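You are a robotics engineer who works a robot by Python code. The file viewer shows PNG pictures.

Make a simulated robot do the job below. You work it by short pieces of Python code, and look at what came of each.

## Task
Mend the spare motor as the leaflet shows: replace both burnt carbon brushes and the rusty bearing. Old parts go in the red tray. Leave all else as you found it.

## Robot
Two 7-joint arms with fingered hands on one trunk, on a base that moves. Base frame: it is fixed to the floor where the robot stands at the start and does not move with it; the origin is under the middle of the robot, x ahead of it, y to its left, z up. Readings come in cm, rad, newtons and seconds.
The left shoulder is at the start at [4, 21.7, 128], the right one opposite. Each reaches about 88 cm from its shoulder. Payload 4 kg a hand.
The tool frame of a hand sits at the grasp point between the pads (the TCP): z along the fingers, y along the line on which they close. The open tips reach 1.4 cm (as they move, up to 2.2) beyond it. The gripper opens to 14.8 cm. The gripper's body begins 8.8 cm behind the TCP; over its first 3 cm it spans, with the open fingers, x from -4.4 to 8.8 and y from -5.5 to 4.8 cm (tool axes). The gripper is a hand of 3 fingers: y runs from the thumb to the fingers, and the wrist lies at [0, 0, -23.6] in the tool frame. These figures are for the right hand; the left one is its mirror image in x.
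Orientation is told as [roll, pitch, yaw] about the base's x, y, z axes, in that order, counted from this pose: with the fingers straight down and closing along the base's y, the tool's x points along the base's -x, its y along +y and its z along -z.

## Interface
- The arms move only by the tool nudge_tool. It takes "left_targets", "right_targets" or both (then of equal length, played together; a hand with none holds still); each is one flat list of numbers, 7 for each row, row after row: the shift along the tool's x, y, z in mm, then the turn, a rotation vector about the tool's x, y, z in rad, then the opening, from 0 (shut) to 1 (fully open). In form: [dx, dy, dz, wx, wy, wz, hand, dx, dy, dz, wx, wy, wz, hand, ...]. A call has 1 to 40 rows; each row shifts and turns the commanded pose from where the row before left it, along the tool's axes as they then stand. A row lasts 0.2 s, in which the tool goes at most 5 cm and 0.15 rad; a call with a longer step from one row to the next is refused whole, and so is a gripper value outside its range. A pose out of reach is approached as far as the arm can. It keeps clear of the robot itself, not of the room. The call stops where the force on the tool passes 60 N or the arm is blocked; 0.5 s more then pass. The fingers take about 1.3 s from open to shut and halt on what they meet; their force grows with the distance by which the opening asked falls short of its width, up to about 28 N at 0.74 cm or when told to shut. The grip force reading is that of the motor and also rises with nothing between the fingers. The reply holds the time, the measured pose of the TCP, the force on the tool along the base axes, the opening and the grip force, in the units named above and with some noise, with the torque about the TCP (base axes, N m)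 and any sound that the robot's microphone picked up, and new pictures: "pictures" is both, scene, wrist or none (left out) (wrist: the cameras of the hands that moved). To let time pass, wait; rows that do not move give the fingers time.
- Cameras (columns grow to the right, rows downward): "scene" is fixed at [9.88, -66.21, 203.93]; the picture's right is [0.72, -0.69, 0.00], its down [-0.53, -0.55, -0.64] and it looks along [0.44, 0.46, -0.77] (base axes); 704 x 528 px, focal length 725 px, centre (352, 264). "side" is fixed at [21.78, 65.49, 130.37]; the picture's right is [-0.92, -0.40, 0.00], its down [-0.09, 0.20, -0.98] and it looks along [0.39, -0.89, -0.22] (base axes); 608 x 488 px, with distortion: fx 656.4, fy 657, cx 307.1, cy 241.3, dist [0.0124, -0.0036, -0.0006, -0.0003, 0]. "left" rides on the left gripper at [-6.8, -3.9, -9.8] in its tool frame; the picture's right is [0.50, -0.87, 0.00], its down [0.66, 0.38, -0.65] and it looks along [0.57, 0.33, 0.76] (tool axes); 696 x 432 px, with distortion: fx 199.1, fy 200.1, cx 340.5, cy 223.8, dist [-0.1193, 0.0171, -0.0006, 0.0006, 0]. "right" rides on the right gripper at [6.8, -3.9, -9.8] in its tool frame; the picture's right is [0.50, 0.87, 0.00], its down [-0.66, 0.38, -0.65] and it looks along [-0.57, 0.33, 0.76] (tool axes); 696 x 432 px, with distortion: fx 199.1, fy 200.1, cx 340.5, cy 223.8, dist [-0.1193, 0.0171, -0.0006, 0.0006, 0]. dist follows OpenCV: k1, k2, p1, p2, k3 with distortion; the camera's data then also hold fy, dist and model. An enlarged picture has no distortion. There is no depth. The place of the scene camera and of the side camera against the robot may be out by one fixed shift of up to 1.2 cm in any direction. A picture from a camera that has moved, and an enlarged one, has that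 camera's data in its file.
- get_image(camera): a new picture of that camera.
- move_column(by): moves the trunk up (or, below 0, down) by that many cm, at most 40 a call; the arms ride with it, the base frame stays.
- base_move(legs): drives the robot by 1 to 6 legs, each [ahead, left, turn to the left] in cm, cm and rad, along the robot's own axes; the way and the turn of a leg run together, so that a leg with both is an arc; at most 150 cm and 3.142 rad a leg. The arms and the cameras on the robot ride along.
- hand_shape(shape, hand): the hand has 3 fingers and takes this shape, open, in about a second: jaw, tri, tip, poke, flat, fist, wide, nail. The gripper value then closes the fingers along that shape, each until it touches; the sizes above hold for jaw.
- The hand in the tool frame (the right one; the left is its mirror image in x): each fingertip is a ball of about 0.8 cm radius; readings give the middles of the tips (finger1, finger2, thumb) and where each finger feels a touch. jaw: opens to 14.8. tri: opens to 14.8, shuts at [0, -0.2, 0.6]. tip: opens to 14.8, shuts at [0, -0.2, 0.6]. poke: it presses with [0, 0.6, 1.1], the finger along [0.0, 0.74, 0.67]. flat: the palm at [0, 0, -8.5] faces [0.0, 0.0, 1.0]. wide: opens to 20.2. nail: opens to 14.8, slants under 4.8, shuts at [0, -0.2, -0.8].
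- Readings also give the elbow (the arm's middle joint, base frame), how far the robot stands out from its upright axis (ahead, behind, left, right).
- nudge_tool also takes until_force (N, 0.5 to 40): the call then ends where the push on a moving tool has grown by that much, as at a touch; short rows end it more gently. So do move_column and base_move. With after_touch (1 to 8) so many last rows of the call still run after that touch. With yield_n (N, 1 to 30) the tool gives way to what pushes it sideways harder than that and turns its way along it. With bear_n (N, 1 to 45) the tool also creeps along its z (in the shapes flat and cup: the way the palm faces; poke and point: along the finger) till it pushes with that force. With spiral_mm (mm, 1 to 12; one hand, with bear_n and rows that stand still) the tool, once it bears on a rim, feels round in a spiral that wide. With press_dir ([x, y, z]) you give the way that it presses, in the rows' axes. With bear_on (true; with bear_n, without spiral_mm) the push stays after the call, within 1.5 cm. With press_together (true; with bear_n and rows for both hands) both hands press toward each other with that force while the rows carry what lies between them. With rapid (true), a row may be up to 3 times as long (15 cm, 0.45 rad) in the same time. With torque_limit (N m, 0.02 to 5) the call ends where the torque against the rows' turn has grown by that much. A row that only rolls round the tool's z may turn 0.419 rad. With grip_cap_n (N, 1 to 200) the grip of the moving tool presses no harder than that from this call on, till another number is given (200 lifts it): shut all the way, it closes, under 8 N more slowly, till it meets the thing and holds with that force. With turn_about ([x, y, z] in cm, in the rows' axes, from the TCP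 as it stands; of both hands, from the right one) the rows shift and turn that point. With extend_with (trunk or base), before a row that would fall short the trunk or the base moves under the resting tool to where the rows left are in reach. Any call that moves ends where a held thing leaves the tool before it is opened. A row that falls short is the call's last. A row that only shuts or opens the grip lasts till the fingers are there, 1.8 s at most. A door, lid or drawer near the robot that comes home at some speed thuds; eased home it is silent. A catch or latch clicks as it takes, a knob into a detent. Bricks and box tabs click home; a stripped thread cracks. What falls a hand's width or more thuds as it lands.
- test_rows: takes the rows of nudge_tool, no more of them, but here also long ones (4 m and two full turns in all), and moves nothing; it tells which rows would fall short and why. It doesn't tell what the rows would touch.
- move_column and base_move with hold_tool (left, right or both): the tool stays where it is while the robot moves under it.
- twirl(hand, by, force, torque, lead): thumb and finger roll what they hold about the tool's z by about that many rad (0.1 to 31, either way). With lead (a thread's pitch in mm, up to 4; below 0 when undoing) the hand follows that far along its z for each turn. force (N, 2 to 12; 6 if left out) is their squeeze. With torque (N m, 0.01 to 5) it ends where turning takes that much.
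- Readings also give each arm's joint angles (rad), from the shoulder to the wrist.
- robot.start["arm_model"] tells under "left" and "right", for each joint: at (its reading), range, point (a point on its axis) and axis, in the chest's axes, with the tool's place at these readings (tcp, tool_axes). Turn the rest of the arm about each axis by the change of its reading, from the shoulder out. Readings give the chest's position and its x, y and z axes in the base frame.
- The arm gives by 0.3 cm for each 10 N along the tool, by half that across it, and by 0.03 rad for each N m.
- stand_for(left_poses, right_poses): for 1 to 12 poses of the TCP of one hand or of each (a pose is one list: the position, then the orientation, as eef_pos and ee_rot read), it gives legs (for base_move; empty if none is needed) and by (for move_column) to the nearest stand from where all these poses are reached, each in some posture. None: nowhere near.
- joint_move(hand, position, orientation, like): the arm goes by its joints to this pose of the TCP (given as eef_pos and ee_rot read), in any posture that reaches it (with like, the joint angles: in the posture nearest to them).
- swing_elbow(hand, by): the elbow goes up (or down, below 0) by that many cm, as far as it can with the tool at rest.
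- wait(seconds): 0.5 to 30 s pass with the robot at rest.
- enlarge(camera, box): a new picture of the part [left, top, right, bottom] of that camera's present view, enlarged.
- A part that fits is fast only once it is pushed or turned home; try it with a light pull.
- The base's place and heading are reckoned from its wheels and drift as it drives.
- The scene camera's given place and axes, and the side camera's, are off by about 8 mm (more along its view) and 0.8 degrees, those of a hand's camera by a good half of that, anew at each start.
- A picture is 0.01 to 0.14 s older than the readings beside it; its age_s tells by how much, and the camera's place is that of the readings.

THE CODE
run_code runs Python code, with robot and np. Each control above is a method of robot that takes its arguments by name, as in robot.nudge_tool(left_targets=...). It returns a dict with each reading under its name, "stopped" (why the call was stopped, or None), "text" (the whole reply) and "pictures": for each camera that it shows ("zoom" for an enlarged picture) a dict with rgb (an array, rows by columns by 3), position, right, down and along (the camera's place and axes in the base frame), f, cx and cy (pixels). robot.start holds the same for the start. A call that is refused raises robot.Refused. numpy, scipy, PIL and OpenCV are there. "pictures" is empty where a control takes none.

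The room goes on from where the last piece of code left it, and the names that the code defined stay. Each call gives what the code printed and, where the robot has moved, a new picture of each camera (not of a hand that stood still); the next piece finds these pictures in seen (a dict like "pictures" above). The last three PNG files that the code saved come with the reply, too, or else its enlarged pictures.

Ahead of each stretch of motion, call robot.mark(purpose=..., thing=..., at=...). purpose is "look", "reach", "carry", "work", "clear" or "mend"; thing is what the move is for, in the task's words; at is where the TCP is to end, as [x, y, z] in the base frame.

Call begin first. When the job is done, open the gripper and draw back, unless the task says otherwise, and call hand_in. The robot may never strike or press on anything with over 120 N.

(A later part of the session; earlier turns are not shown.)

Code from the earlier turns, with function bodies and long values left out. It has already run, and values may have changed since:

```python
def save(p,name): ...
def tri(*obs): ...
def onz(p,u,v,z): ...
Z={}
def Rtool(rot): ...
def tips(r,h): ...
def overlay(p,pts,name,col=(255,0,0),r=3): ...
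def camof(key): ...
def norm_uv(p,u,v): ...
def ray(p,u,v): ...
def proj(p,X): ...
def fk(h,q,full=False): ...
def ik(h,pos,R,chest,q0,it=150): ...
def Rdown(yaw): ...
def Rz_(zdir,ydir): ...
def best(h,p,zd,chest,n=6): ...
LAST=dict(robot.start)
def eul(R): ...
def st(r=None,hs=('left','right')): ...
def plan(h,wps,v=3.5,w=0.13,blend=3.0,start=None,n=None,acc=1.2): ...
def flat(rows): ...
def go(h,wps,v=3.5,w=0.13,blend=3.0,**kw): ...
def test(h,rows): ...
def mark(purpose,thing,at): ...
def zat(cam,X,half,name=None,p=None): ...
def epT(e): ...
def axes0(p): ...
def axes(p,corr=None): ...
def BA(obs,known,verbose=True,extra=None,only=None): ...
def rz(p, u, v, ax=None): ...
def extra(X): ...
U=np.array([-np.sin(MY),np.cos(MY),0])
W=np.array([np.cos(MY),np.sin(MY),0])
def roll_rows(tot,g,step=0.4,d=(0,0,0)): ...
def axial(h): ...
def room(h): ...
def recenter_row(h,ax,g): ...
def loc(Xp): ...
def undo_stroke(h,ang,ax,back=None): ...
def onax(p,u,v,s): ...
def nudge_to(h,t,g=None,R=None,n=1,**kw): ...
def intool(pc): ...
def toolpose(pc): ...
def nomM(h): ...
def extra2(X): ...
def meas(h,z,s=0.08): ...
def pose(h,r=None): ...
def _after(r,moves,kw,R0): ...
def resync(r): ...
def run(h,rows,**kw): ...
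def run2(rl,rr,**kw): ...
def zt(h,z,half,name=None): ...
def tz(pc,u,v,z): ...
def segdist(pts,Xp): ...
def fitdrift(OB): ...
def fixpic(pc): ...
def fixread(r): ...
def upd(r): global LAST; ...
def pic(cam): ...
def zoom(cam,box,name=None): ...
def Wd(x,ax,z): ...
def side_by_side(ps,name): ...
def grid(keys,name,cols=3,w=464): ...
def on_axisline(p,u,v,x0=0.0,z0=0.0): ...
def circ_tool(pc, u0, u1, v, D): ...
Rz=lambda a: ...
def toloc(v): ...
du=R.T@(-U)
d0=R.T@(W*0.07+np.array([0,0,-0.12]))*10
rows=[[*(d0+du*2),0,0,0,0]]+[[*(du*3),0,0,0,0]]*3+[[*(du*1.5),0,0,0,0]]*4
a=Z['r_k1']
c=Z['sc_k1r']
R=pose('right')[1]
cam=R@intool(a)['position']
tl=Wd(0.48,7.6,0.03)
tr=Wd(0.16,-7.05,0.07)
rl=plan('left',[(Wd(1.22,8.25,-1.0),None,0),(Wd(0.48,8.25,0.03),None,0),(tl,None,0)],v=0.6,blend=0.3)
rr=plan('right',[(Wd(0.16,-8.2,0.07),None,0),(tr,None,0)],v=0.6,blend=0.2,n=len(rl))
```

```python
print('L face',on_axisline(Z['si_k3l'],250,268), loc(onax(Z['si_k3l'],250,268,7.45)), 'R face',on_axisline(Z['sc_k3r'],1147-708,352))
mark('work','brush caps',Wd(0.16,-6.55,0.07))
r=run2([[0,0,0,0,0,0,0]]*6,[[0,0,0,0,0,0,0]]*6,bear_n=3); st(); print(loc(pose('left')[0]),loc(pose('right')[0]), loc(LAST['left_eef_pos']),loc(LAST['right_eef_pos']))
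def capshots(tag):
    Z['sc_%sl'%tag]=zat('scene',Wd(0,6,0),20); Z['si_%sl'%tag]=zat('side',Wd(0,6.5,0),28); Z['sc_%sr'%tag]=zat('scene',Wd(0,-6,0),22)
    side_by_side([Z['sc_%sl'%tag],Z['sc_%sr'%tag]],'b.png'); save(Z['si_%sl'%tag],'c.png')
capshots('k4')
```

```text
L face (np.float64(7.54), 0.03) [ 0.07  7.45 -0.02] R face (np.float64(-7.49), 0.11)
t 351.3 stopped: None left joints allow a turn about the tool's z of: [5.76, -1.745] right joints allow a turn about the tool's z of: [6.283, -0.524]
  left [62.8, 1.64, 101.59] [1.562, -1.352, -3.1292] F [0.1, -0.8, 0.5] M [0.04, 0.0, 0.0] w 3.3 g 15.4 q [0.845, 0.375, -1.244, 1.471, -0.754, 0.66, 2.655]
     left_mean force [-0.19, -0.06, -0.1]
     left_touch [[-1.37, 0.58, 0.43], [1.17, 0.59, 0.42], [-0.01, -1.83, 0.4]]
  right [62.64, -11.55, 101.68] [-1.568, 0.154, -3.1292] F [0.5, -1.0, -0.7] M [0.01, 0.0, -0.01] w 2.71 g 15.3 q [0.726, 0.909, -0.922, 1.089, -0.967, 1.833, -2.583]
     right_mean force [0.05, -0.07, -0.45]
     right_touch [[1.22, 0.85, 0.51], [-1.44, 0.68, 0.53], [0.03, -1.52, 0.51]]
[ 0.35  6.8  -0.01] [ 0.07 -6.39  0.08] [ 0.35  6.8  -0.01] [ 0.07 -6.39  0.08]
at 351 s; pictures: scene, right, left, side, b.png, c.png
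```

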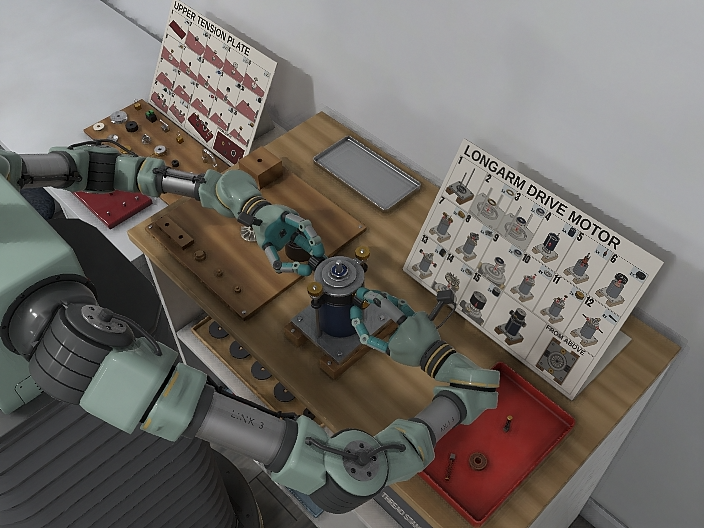

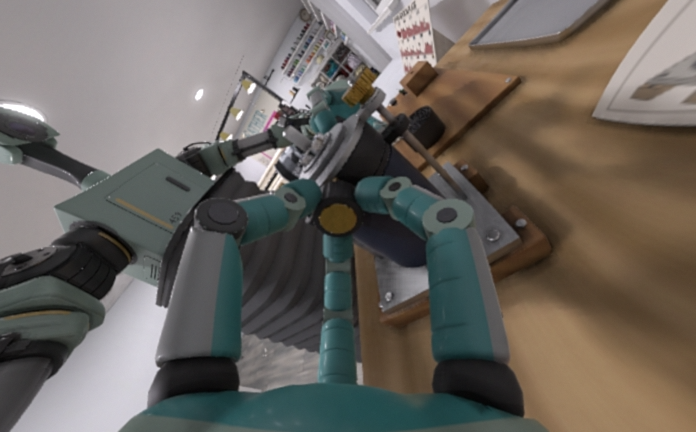

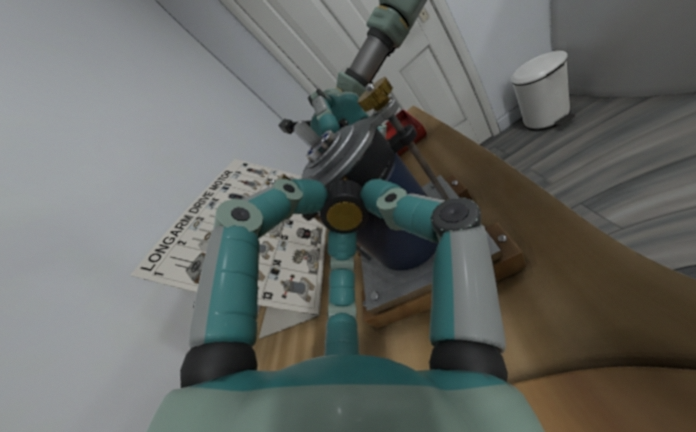

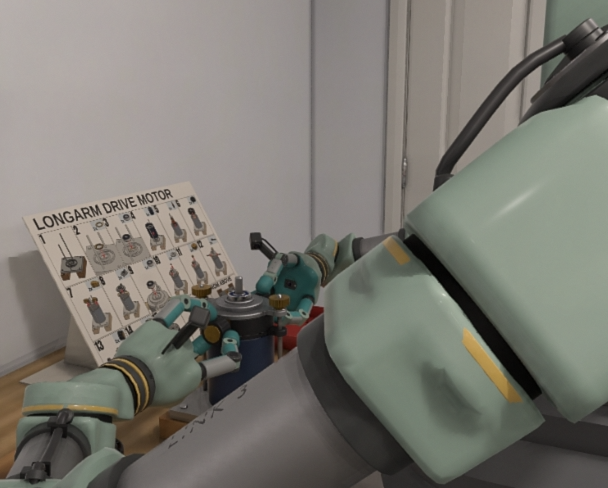

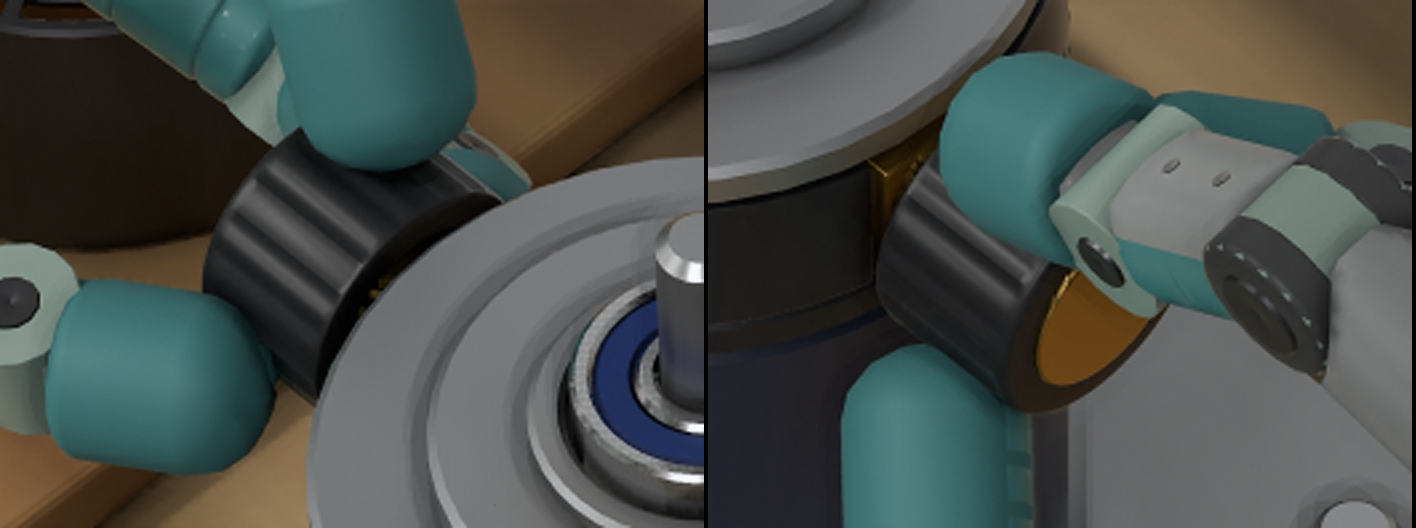

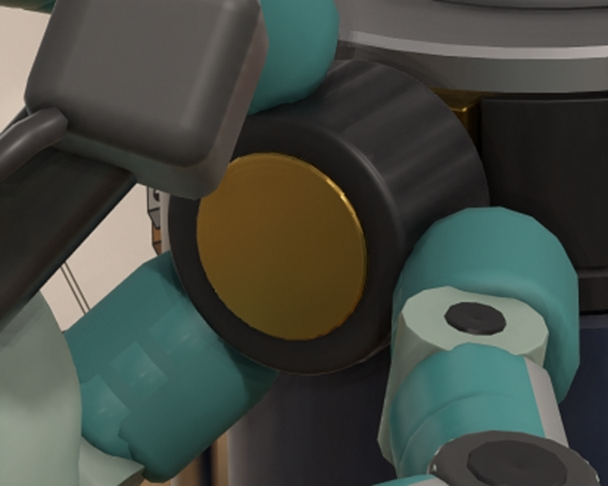

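```python
def roll_about(tot,g,c=(0,0,0),step=0.4,dz=0.0):
    n=int(np.ceil(abs(tot)/step+1)); wts=np.ones(n); wts[0]=wts[-1]=0.5; wts/=wts.sum(); c=np.array(c,float)*10
    return np.array([[*(c-Rz(tot*w_)@c+[0,0,dz*w_]),0,0,tot*w_,g] for w_ in wts])
CC={'left':(0,-0.2,0),'right':(-0.05,0,0)}
print('L face',on_axisline(Z['si_k4l'],282,246),'R face',on_axisline(Z['sc_k4r'],1106-708,313))
mark('work','brush caps',Wd(0.1,-6.25,0.07))
rl=roll_about(5.3,0,CC['left'],step=0.38); rr=roll_about(5.3,0,CC['right'],step=0.38)
print(np.abs(rl).max(0))
r=run2(rl,rr,bear_n=3,torque_limit=0.25); st(); print(loc(pose('left')[0]),loc(pose('right')[0]))
capshots('k5')
```

```text
L face (np.float64(6.85), 0.04) R face (np.float64(-6.82), 0.06)
[0.74 0.14 0.   0.   0.   0.38 0.  ]
t 355.4 stopped: None left joints allow a turn about the tool's z of: [0.524, -6.283] right joints allow a turn about the tool's z of: [0.873, -5.76]
  left [62.81, 1.33, 101.48] [-1.563, -0.808, -0.0002] F [-0.8, 2.6, -0.3] M [-0.03, 0.02, 0.0] w 3.28 g 15.1 q [0.595, 0.222, -0.778, 1.47, -1.447, 0.99, -2.389]
     left_touch [[-1.23, 0.64, 0.35], [1.3, 0.58, 0.42], [0.0, -1.79, 0.46]]
  right [62.76, -11.3, 101.63] [-1.565, 1.135, -3.1262] F [1.0, -4.3, 0.2] M [0.0, 0.02, -0.01] w 2.71 g 14.9 q [1.176, 0.965, -1.831, 1.101, -0.405, 1.756, 2.405]
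     right_touch [[1.31, 0.82, 0.46], [-1.37, 0.64, 0.51], [-0.01, -1.54, 0.51]]
[ 0.36  6.49 -0.12] [ 0.19 -6.14  0.03]
at 355 s; pictures: scene, right, left, side, b.png, c.png
```

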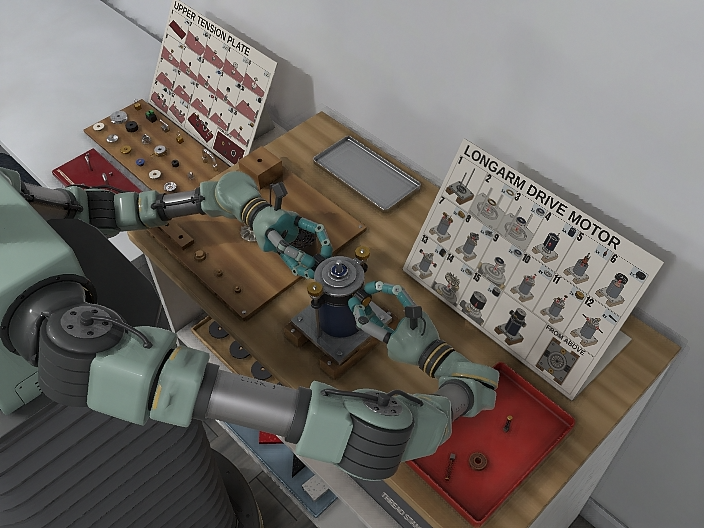

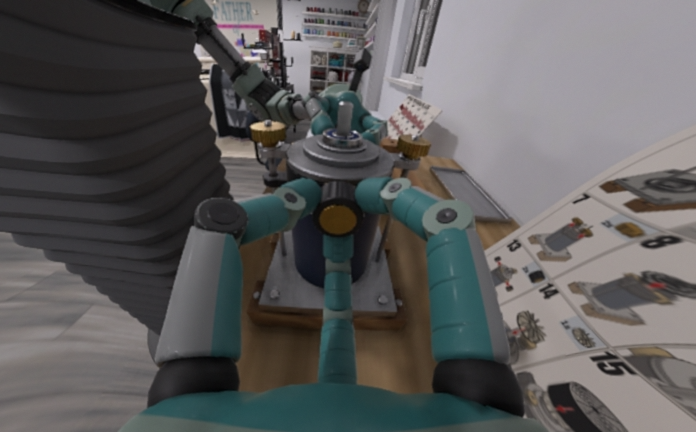

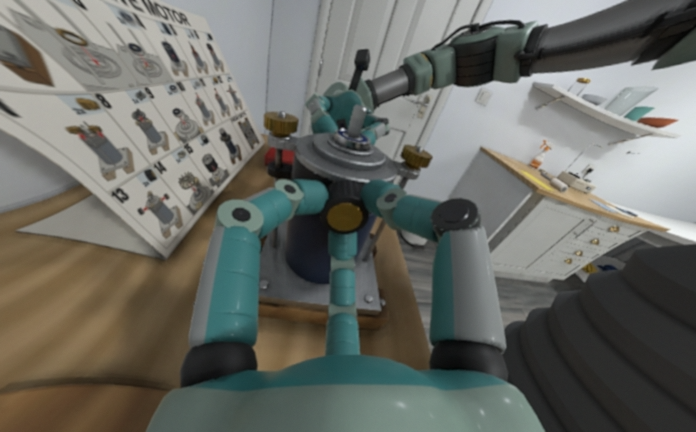

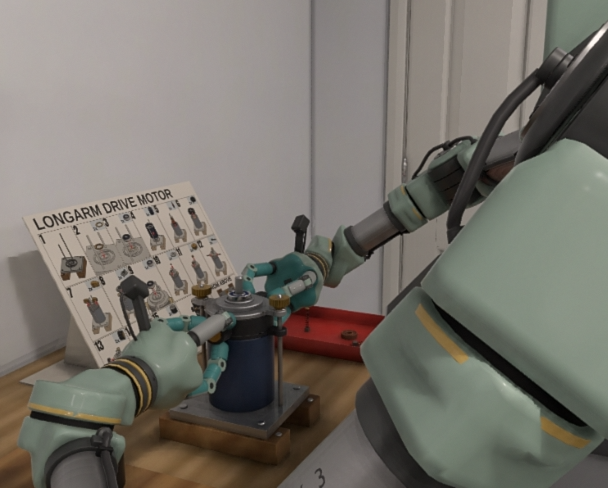

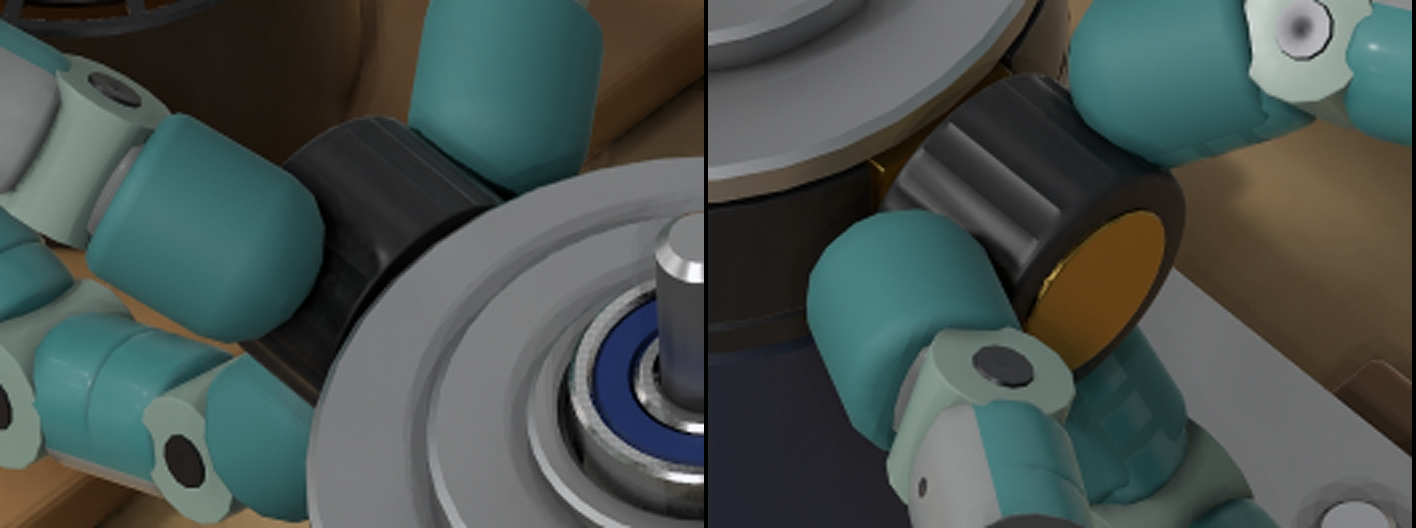

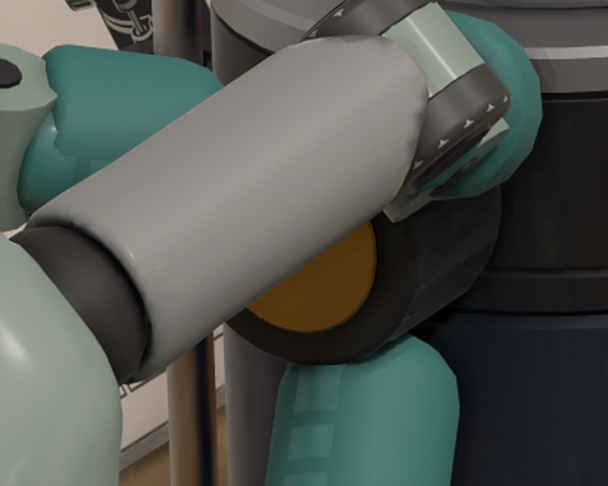

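```python
def rewind(hs,tot,ax):
    rows={}
    for h in hs:
        dz=-(ax[h]-axial(h))
        back=roll_about(-tot,0.27,CC[h],step=0.41)
        rows[h]=np.vstack([[0,0,0,0,0,0,0.27],back]); rows[h][1:4,2]+=dz*10/3
    return run2(rows['left'],rows['right']) if len(hs)==2 else run(hs[0],rows[hs[0]])
mark('work','brush caps',Wd(0.1,-6.2,0.07))
r=rewind(['left','right'],5.3,{'left':6.7,'right':6.37}); st()
r=run2([[0,0,0,0,0,0,0]],[[0,0,0,0,0,0,0]],grip_cap_n=15); st()
print(loc(pose('left')[0]),loc(pose('right')[0]))
capshots('k6')
```

```text
t 359.9 stopped: None left joints allow a turn about the tool's z of: [5.76, -1.745] right joints allow a turn about the tool's z of: [6.283, -0.524]
  left [62.93, 1.62, 101.65] [1.559, -1.354, -3.1212] F [0.5, 0.0, 0.0] M [0.01, -0.01, -0.06] w 3.8 g 0.0 q [0.899, 0.389, -1.34, 1.475, -0.583, 0.611, 2.553]
  right [62.77, -11.41, 101.63] [-1.569, 0.154, -3.1252] F [0.6, -0.1, -0.6] M [-0.01, -0.01, -0.01] w 4.05 g 0.0 q [0.682, 0.888, -0.822, 1.093, -1.038, 1.852, -2.553]
t 361.1 stopped: None left joints allow a turn about the tool's z of: [5.76, -1.745] right joints allow a turn about the tool's z of: [6.283, -0.524]
  left [62.8, 1.49, 101.63] [1.561, -1.352, -3.1252] F [-1.4, 1.3, 1.2] M [0.01, 0.02, 0.01] w 2.6 g 10.4 q [0.899, 0.389, -1.34, 1.475, -0.585, 0.611, 2.553]
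     left_mean force [-0.94, -0.11, 0.01]
     left_touch [[-1.18, 0.82, 0.48], [1.29, 0.82, 0.47], [0.13, -1.6, 0.6]]
  right [62.76, -11.39, 101.63] [-1.569, 0.151, -3.1252] F [-0.3, 1.0, -0.7] M [0.01, 0.01, -0.01] w 2.91 g 14.9 q [0.682, 0.887, -0.822, 1.093, -1.038, 1.854, -2.552]
     right_mean force [0.08, 0.13, 0.0]
     right_touch [[1.43, 0.67, 0.52], [-1.47, 0.81, 0.5], [0.04, -1.33, 0.42]]
[0.41 6.71 0.04] [ 0.2  -6.25  0.03]
at 361 s; pictures: scene, right, left, side, b.png, c.png
```

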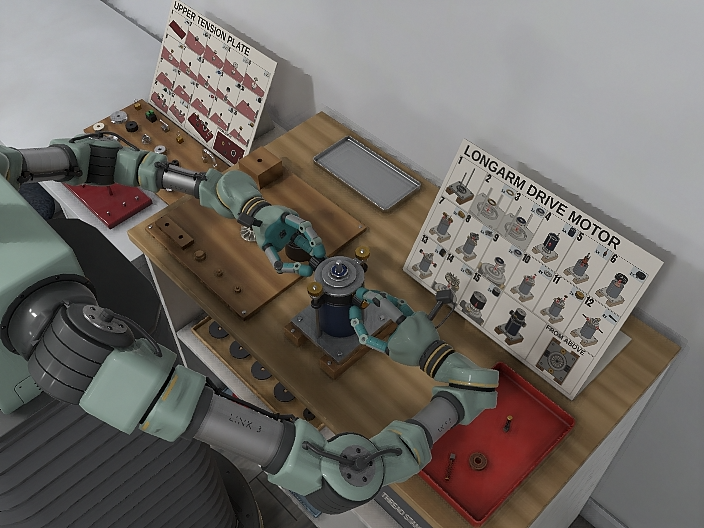

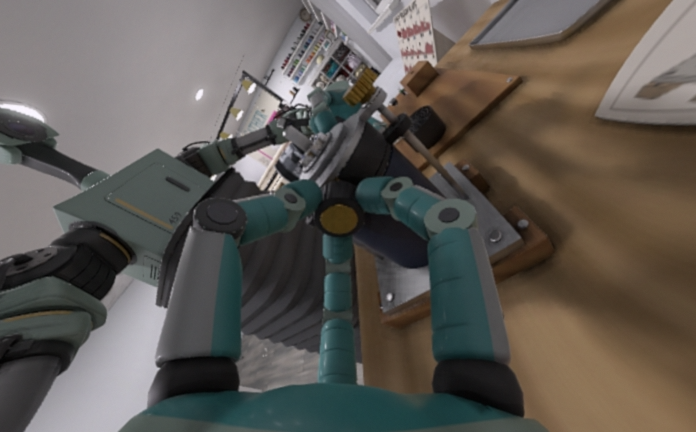

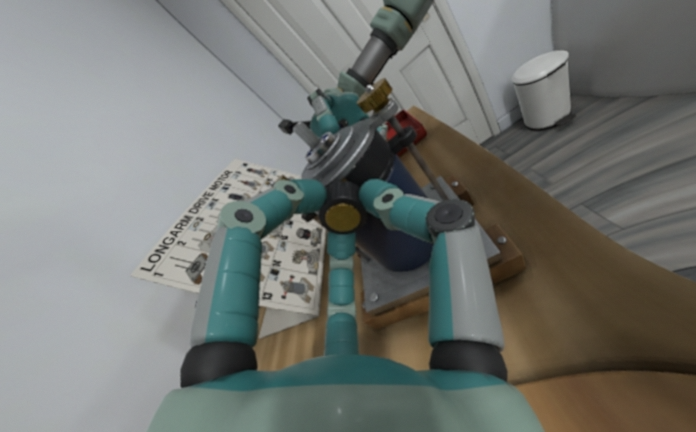

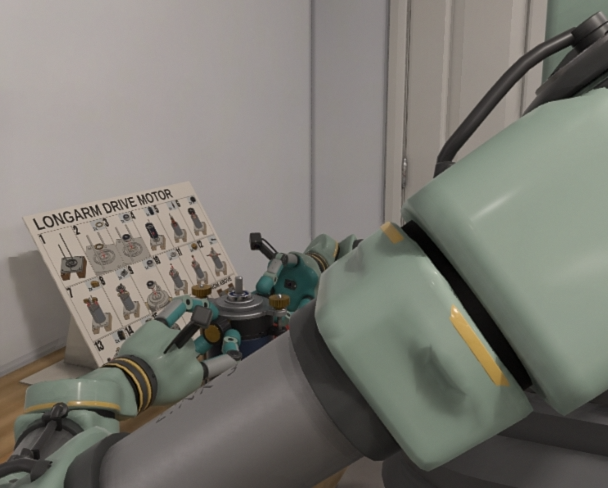

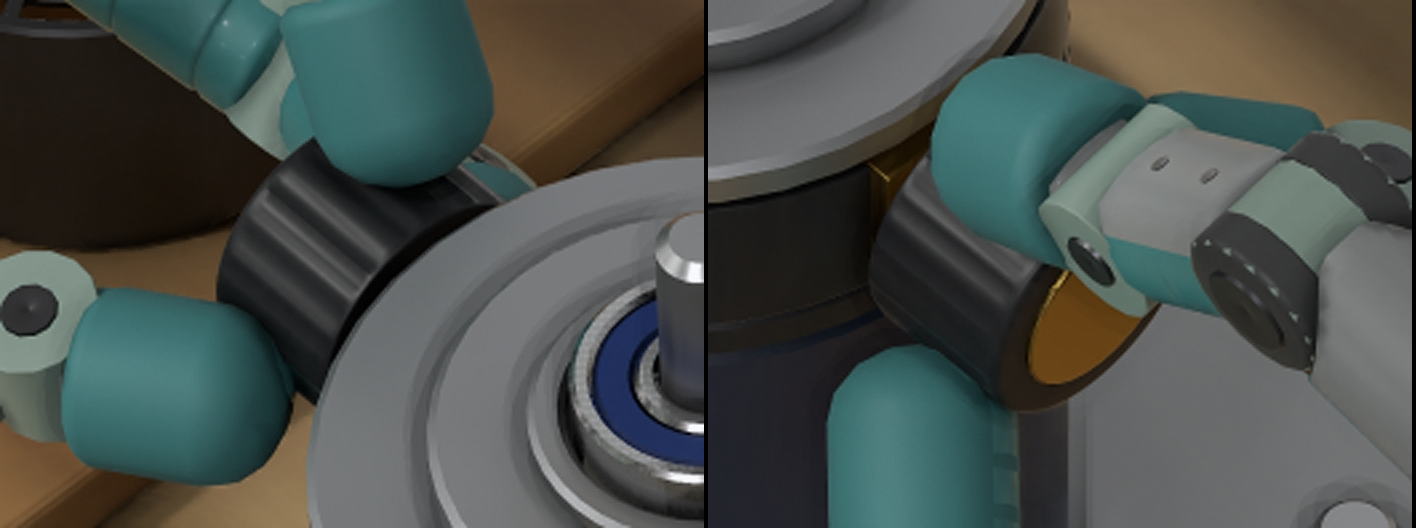

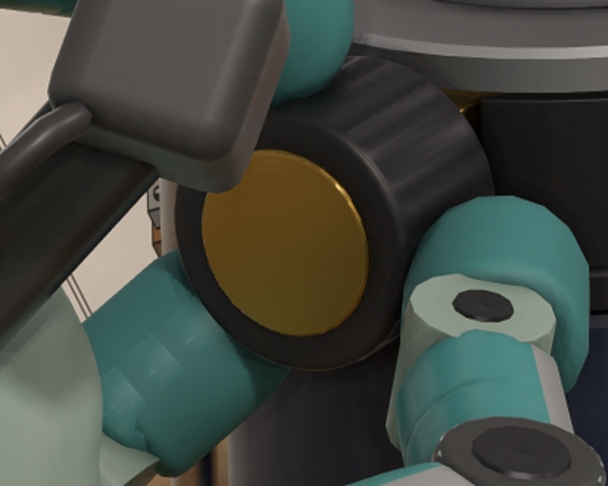

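```python
print('tight L',on_axisline(Z['si_l0'],246,278),'tight R',on_axisline(Z['sc_capb'],431,311))
print('now L',on_axisline(Z['si_k6l'],286,243),'R',on_axisline(Z['sc_k6r'],1097-708,311))
CC={'left':(0.03,-0.05,0),'right':(0,0.03,0)}
mark('work','brush caps',Wd(0.1,-6.1,0.07))
rl=roll_about(5.3,0,CC['left'],step=0.38); rr=roll_about(5.3,0,CC['right'],step=0.38)
r=run2(rl,rr,bear_n=2.5,torque_limit=0.15); st(); print(loc(pose('left')[0]),loc(pose('right')[0]))
capshots('k7')
```

```text
tight L (np.float64(6.32), 0.03) tight R (np.float64(-6.51), 0.03)
now L (np.float64(6.76), 0.05) R (np.float64(-6.73), 0.1)
t 365.2 stopped: None left joints allow a turn about the tool's z of: [0.524, -6.283] right joints allow a turn about the tool's z of: [0.873, -5.76]
  left [62.8, 1.19, 101.64] [-1.567, -0.8, 0.0038] F [-3.2, 2.5, 0.8] M [-0.04, -0.01, -0.07] w 2.6 g 15.0 q [0.606, 0.225, -0.792, 1.464, -1.428, 0.976, -2.386]
     left_touch [[-1.21, 0.72, 0.54], [1.43, 0.71, 0.54], [0.09, -1.72, 0.58]]
  right [62.7, -11.16, 101.59] [-1.568, 1.132, -3.1262] F [-0.1, -3.1, 0.0] M [-0.02, 0.0, 0.04] w 2.92 g 14.7 q [1.112, 0.967, -1.709, 1.098, -0.471, 1.752, 2.456]
     right_touch [[1.42, 0.7, 0.61], [-1.26, 0.78, 0.56], [-0.07, -1.53, 0.45]]
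[0.35 6.35 0.04] [ 0.14 -6.   -0.01]
at 365 s; pictures: scene, right, left, side, b.png, c.png
```

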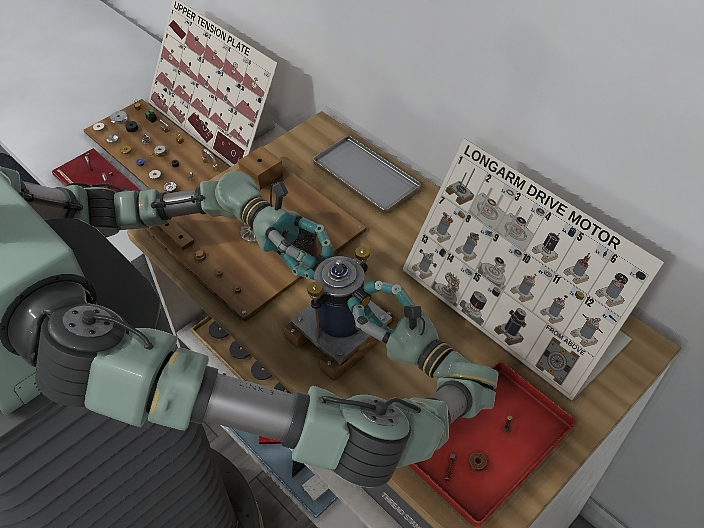

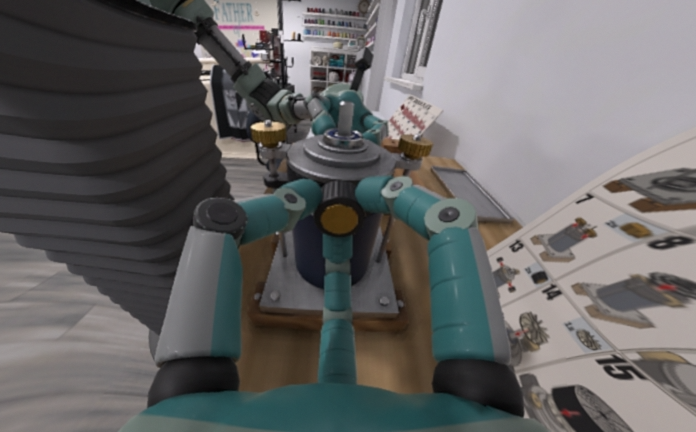

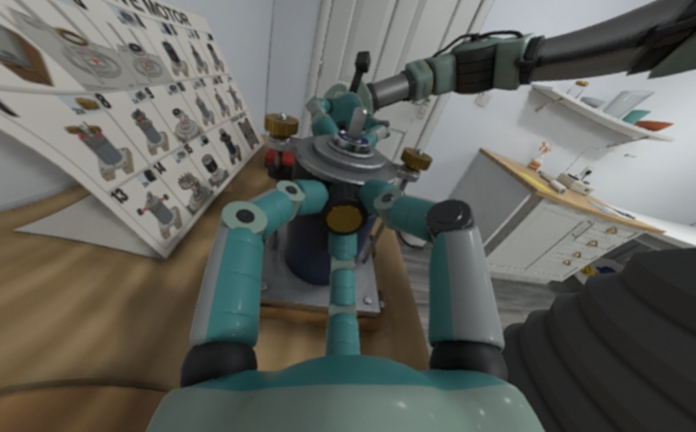

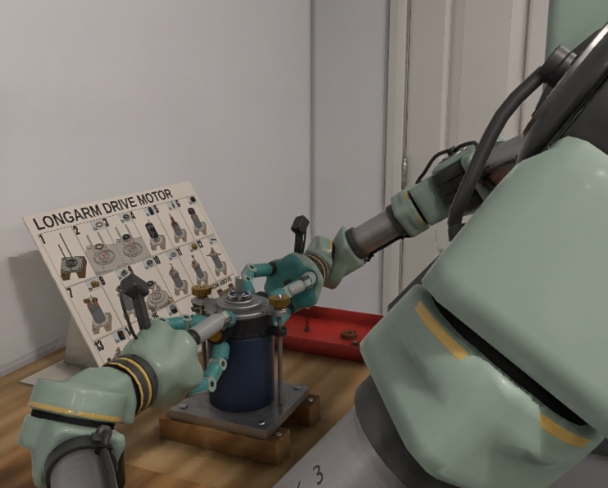

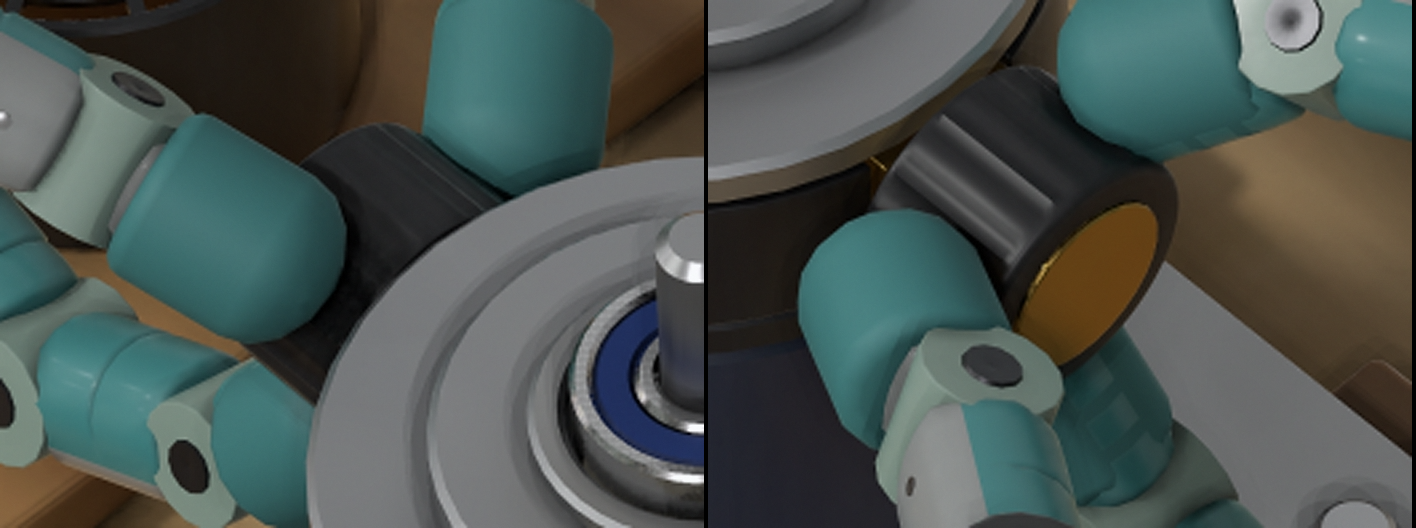

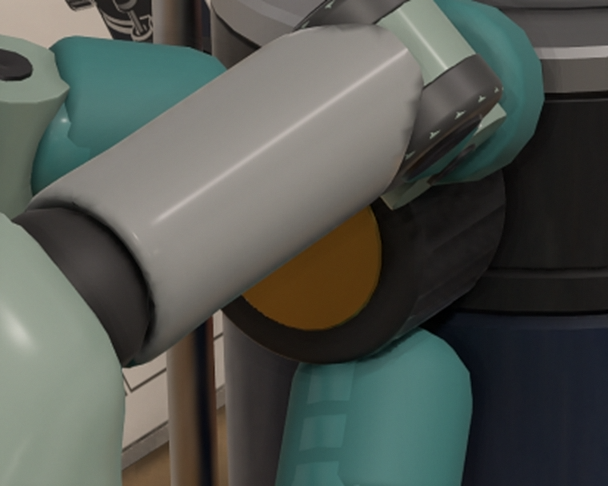

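```python
mark('work','brush caps',Wd(0.1,-6.1,0.07))
r=rewind(['left','right'],5.3,{'left':6.62,'right':6.3})
r=run2([[0,0,0,0,0,0,0]],[[0,0,0,0,0,0,0]],grip_cap_n=15); st()
print(loc(pose('left')[0]),loc(pose('right')[0]))
capshots('k8'); save(Z['si_k8l'],'a.png')
R0={h:pose(h)[1] for h in ('left','right')}
def rolled(h):
    M=R0[h].T@pose(h)[1]; return round(float(np.arctan2(M[1,0],M[0,0])%(2*np.pi)),2)
rl=roll_about(5.3,0,CC['left'],step=0.3); rr=roll_about(5.3,0,CC['right'],step=0.3)
r=run2(rl,rr,bear_n=2,torque_limit=0.15); st(); print(loc(pose('left')[0]),loc(pose('right')[0]),rolled('left'),rolled('right'))
capshots('k9')
```

```text
t 371.5 stopped: None left joints allow a turn about the tool's z of: [5.76, -1.745] right joints allow a turn about the tool's z of: [6.283, -0.524]
  left [62.83, 1.45, 101.58] [1.551, -1.35, -3.1172] F [0.3, 0.2, -0.4] M [-0.01, 0.0, 0.01] w 2.82 g 10.3 q [0.944, 0.394, -1.414, 1.471, -0.45, 0.593, 2.459]
     left_mean force [-0.22, 0.0, -0.02]
     left_touch [[-1.35, 0.74, 0.6], [1.18, 0.65, 0.43], [-0.09, -1.69, 0.45]]
  right [62.75, -11.26, 101.69] [-1.571, 0.153, -3.1292] F [-0.2, 0.1, -0.6] M [-0.03, -0.01, 0.0] w 2.51 g 14.7 q [0.646, 0.864, -0.728, 1.093, -1.112, 1.88, -2.525]
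     right_mean force [-0.39, 0.12, 0.09]
     right_touch [[1.31, 0.81, 0.57], [-1.34, 0.79, 0.62], [0.12, -1.47, 0.58]]
[0.38 6.59 0.03] [ 0.19 -6.12  0.08]
t 374.1 stopped: stopped in row 11 (left hand): the torque grew by the amount asked; the commanded pose is now the measured one left joints allow a turn about the tool's z of: [3.491, -4.189] right joints allow a turn about the tool's z of: [3.491, -2.967] stopped in row 11 (left hand): the torque grew by the amount asked; the commanded pose is now the measured one
  left [62.69, 1.24, 101.84] [1.577, 1.113, -3.1302] F [0.0, 1.4, 6.7] M [-0.02, 0.13, -0.07] w 2.72 g 15.3 q [0.719, 0.314, -1.019, 1.473, -1.11, 0.787, 0.367]
     left_touch [[-1.2, 1.06, 0.49], [1.06, 0.49, 0.48], [-0.09, -1.6, 0.55]]
  right [62.66, -11.2, 101.32] [1.57, -0.831, 0.0138] F [-3.3, -2.1, 0.4] M [0.01, -0.13, 0.01] w 2.61 g 15.2 q [0.782, 0.93, -1.058, 1.094, -0.866, 1.794, -0.159]
     right_touch [[1.12, 0.5, 0.35], [-1.46, 0.98, 0.6], [-0.2, -1.48, 0.44]]
[0.24 6.4  0.24] [ 0.1  -6.04 -0.28] 2.46 2.46
at 374 s; pictures: scene, right, left, side, a.png, b.png, c.png
```

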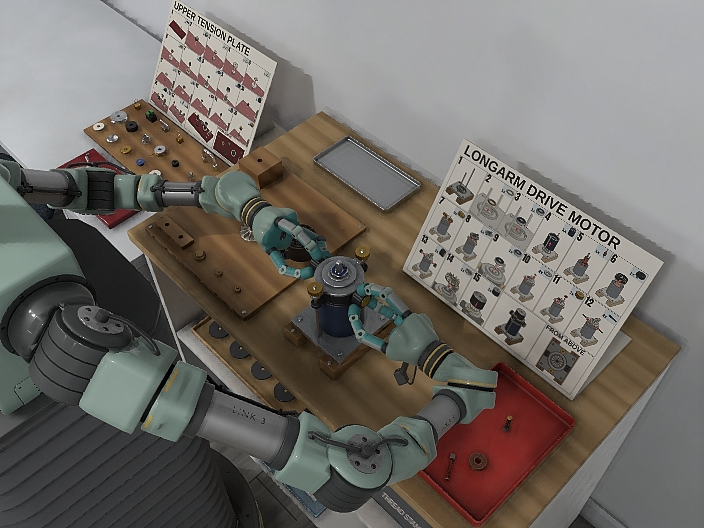

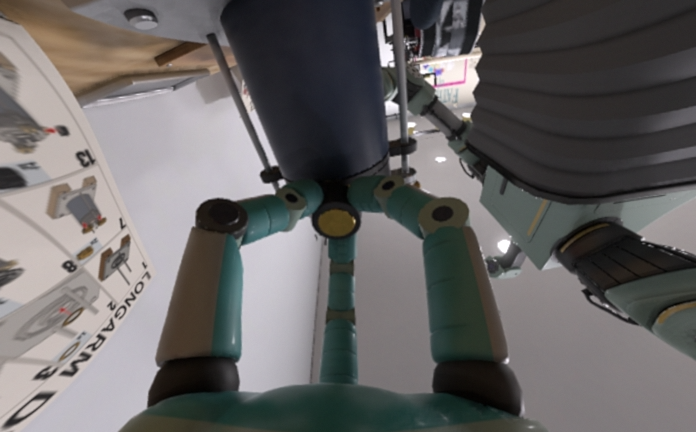

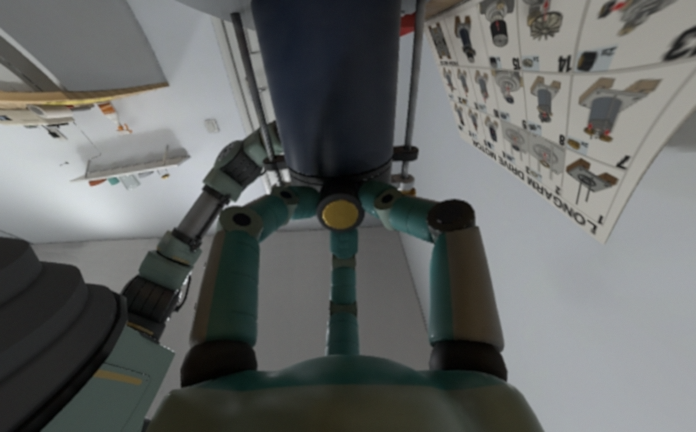

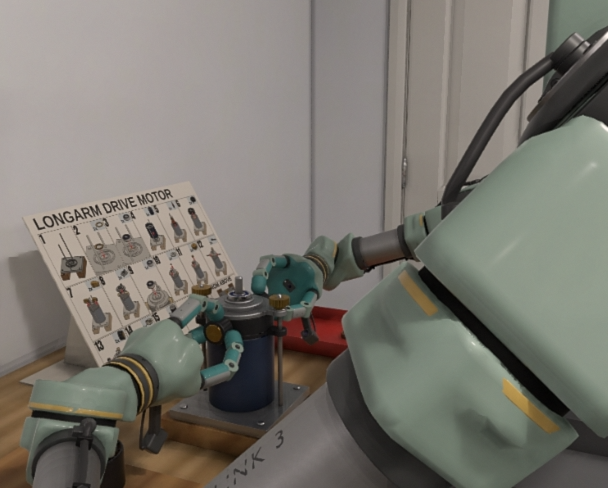

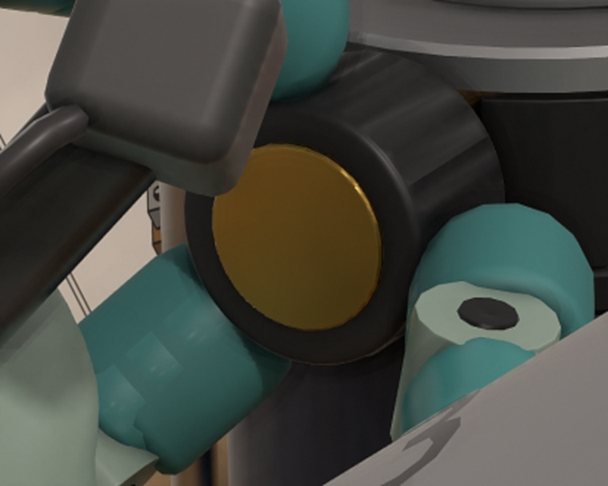

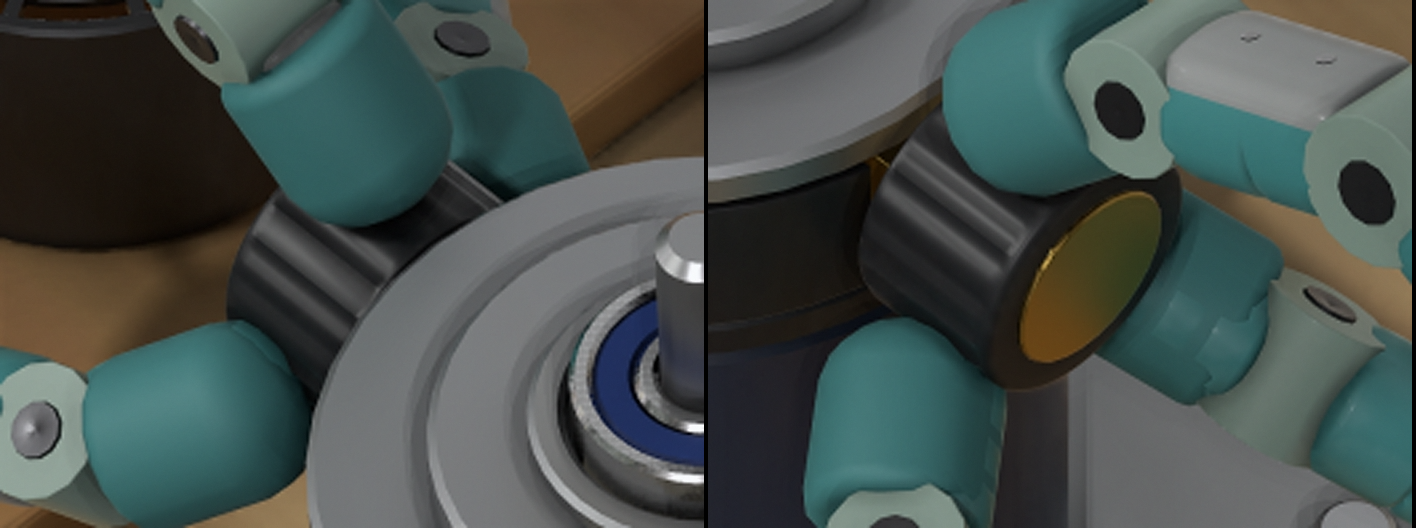

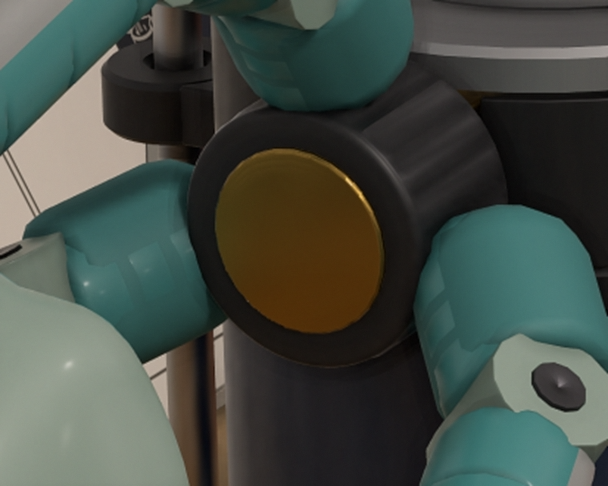

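```python
Z['sc_k9']=zoom('scene',[335,280,385,318]); Z['si_k9']=zoom('side',[190,305,250,353])
side_by_side([Z['sc_capb'],Z['sc_k9']],'a.png'); side_by_side([Z['si_l0'],Z['si_k9']],'b.png')
for k in ('si_l0','si_k9','sc_capb','sc_k9','si_m','sc_cap','si_cap'): print(k,Z[k].get('f'),Z[k].get('cx'),Z[k].get('cy'),Z[k]['position'],Z[k].get('ep'))
```

```text
si_l0 6652.5 1186.1 -644.5 [ 21.78  65.49 130.37] 1
si_k9 6652.5 1186.1 -644.5 [ 21.78  65.49 130.37] 1
sc_capb 10078.3 240.8 -222.3 [  9.88 -66.21 203.93] 1
sc_k9 10078.3 240.8 -222.3 [  9.88 -66.21 203.93] 1
si_m 2852.2 595.1 -55.1 [ 21.78  65.49 130.37] 0
sc_cap 5471.1 367.1 181.0 [  9.88 -66.21 203.93] 0
si_cap 4992.7 852.2 -468.7 [ 21.78  65.49 130.37] 0
at 374 s; pictures: a.png, b.png
```

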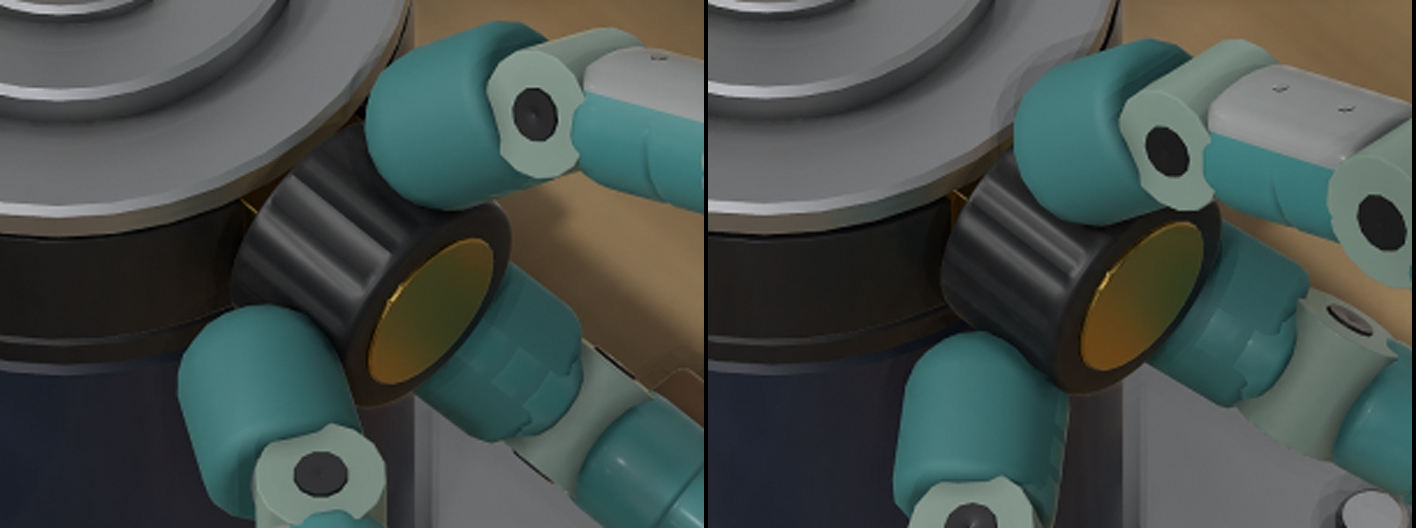

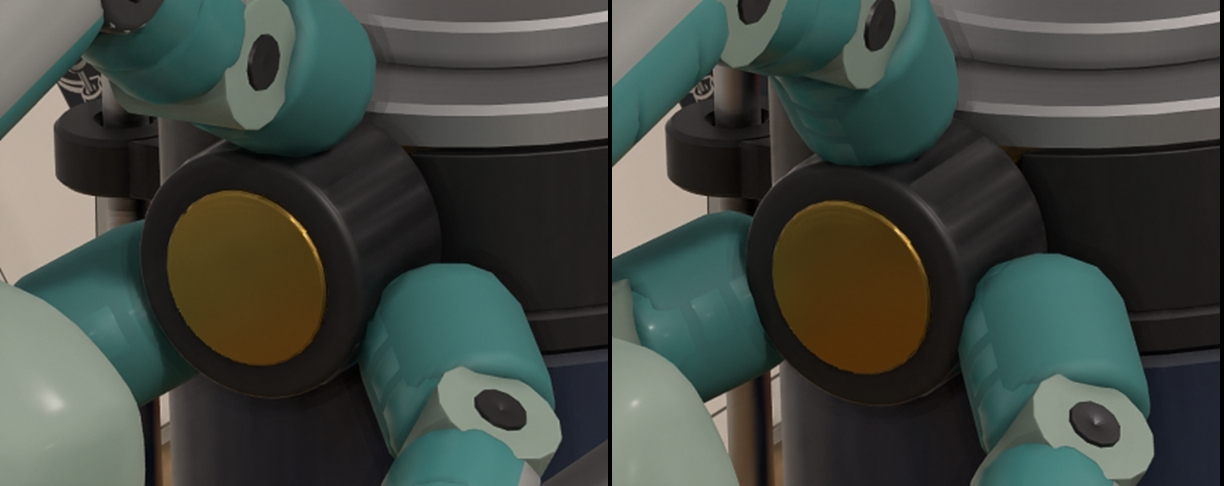

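```python
mark('work','brush caps',Wd(0.1,-6.05,0.0))
def lat(h,k=0.12):
    F=np.array(LAST[h+'_contact_force'],float); F-=U*(F@U); return pose(h)[1].T@F*k   # mm: give way to the side force
rows={}
for h in ('left','right'):
    rw=np.array([[0,0,0,0,0,0.08,0]]*8+[[0,0,0,0,0,0,0]]*2,float); rw[0,:3]=lat(h); rows[h]=rw
r=run2(rows['left'],rows['right'],torque_limit=0.13); st(); print(loc(pose('left')[0]),loc(pose('right')[0]),rolled('left'),rolled('right'))
Z['sc_k10']=zoom('scene',[335,280,385,318]); Z['si_k10']=zoom('side',[190,305,250,353])
side_by_side([Z['sc_capb'],Z['sc_k10']],'a.png'); side_by_side([Z['si_l0'],Z['si_k10']],'b.png')
```

```text
t 375.3 stopped: stopped in row 4 (left hand): the torque grew by the amount asked; the commanded pose is now the measured one left joints allow a turn about the tool's z of: [3.316, -4.189] right joints allow a turn about the tool's z of: [3.665, -2.967] stopped in row 4 (left hand): the torque grew by the amount asked; the commanded pose is now the measured one
  left [62.6, 1.23, 102.11] [1.58, 1.174, -3.1322] F [-1.9, 1.3, 3.9] M [0.03, 0.28, -0.04] w 2.73 g 15.0 q [0.717, 0.312, -1.014, 1.477, -1.121, 0.792, 0.312]
     left_touch [[-1.29, 0.99, 0.56], [0.97, 0.68, 0.4], [-0.06, -1.58, 0.48]]
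  right [62.51, -11.17, 101.4] [1.575, -0.777, 0.0138] F [-1.4, -1.6, 0.1] M [0.03, -0.22, -0.04] w 2.68 g 15.0 q [0.782, 0.93, -1.063, 1.094, -0.864, 1.801, -0.112]
     right_touch [[0.87, 0.92, 0.37], [-1.51, 0.88, 0.55], [-0.07, -1.66, 0.56]]
[0.15 6.39 0.51] [-0.05 -6.01 -0.2 ] 2.52 2.52
at 375 s; pictures: scene, right, left, side, a.png, b.png
```

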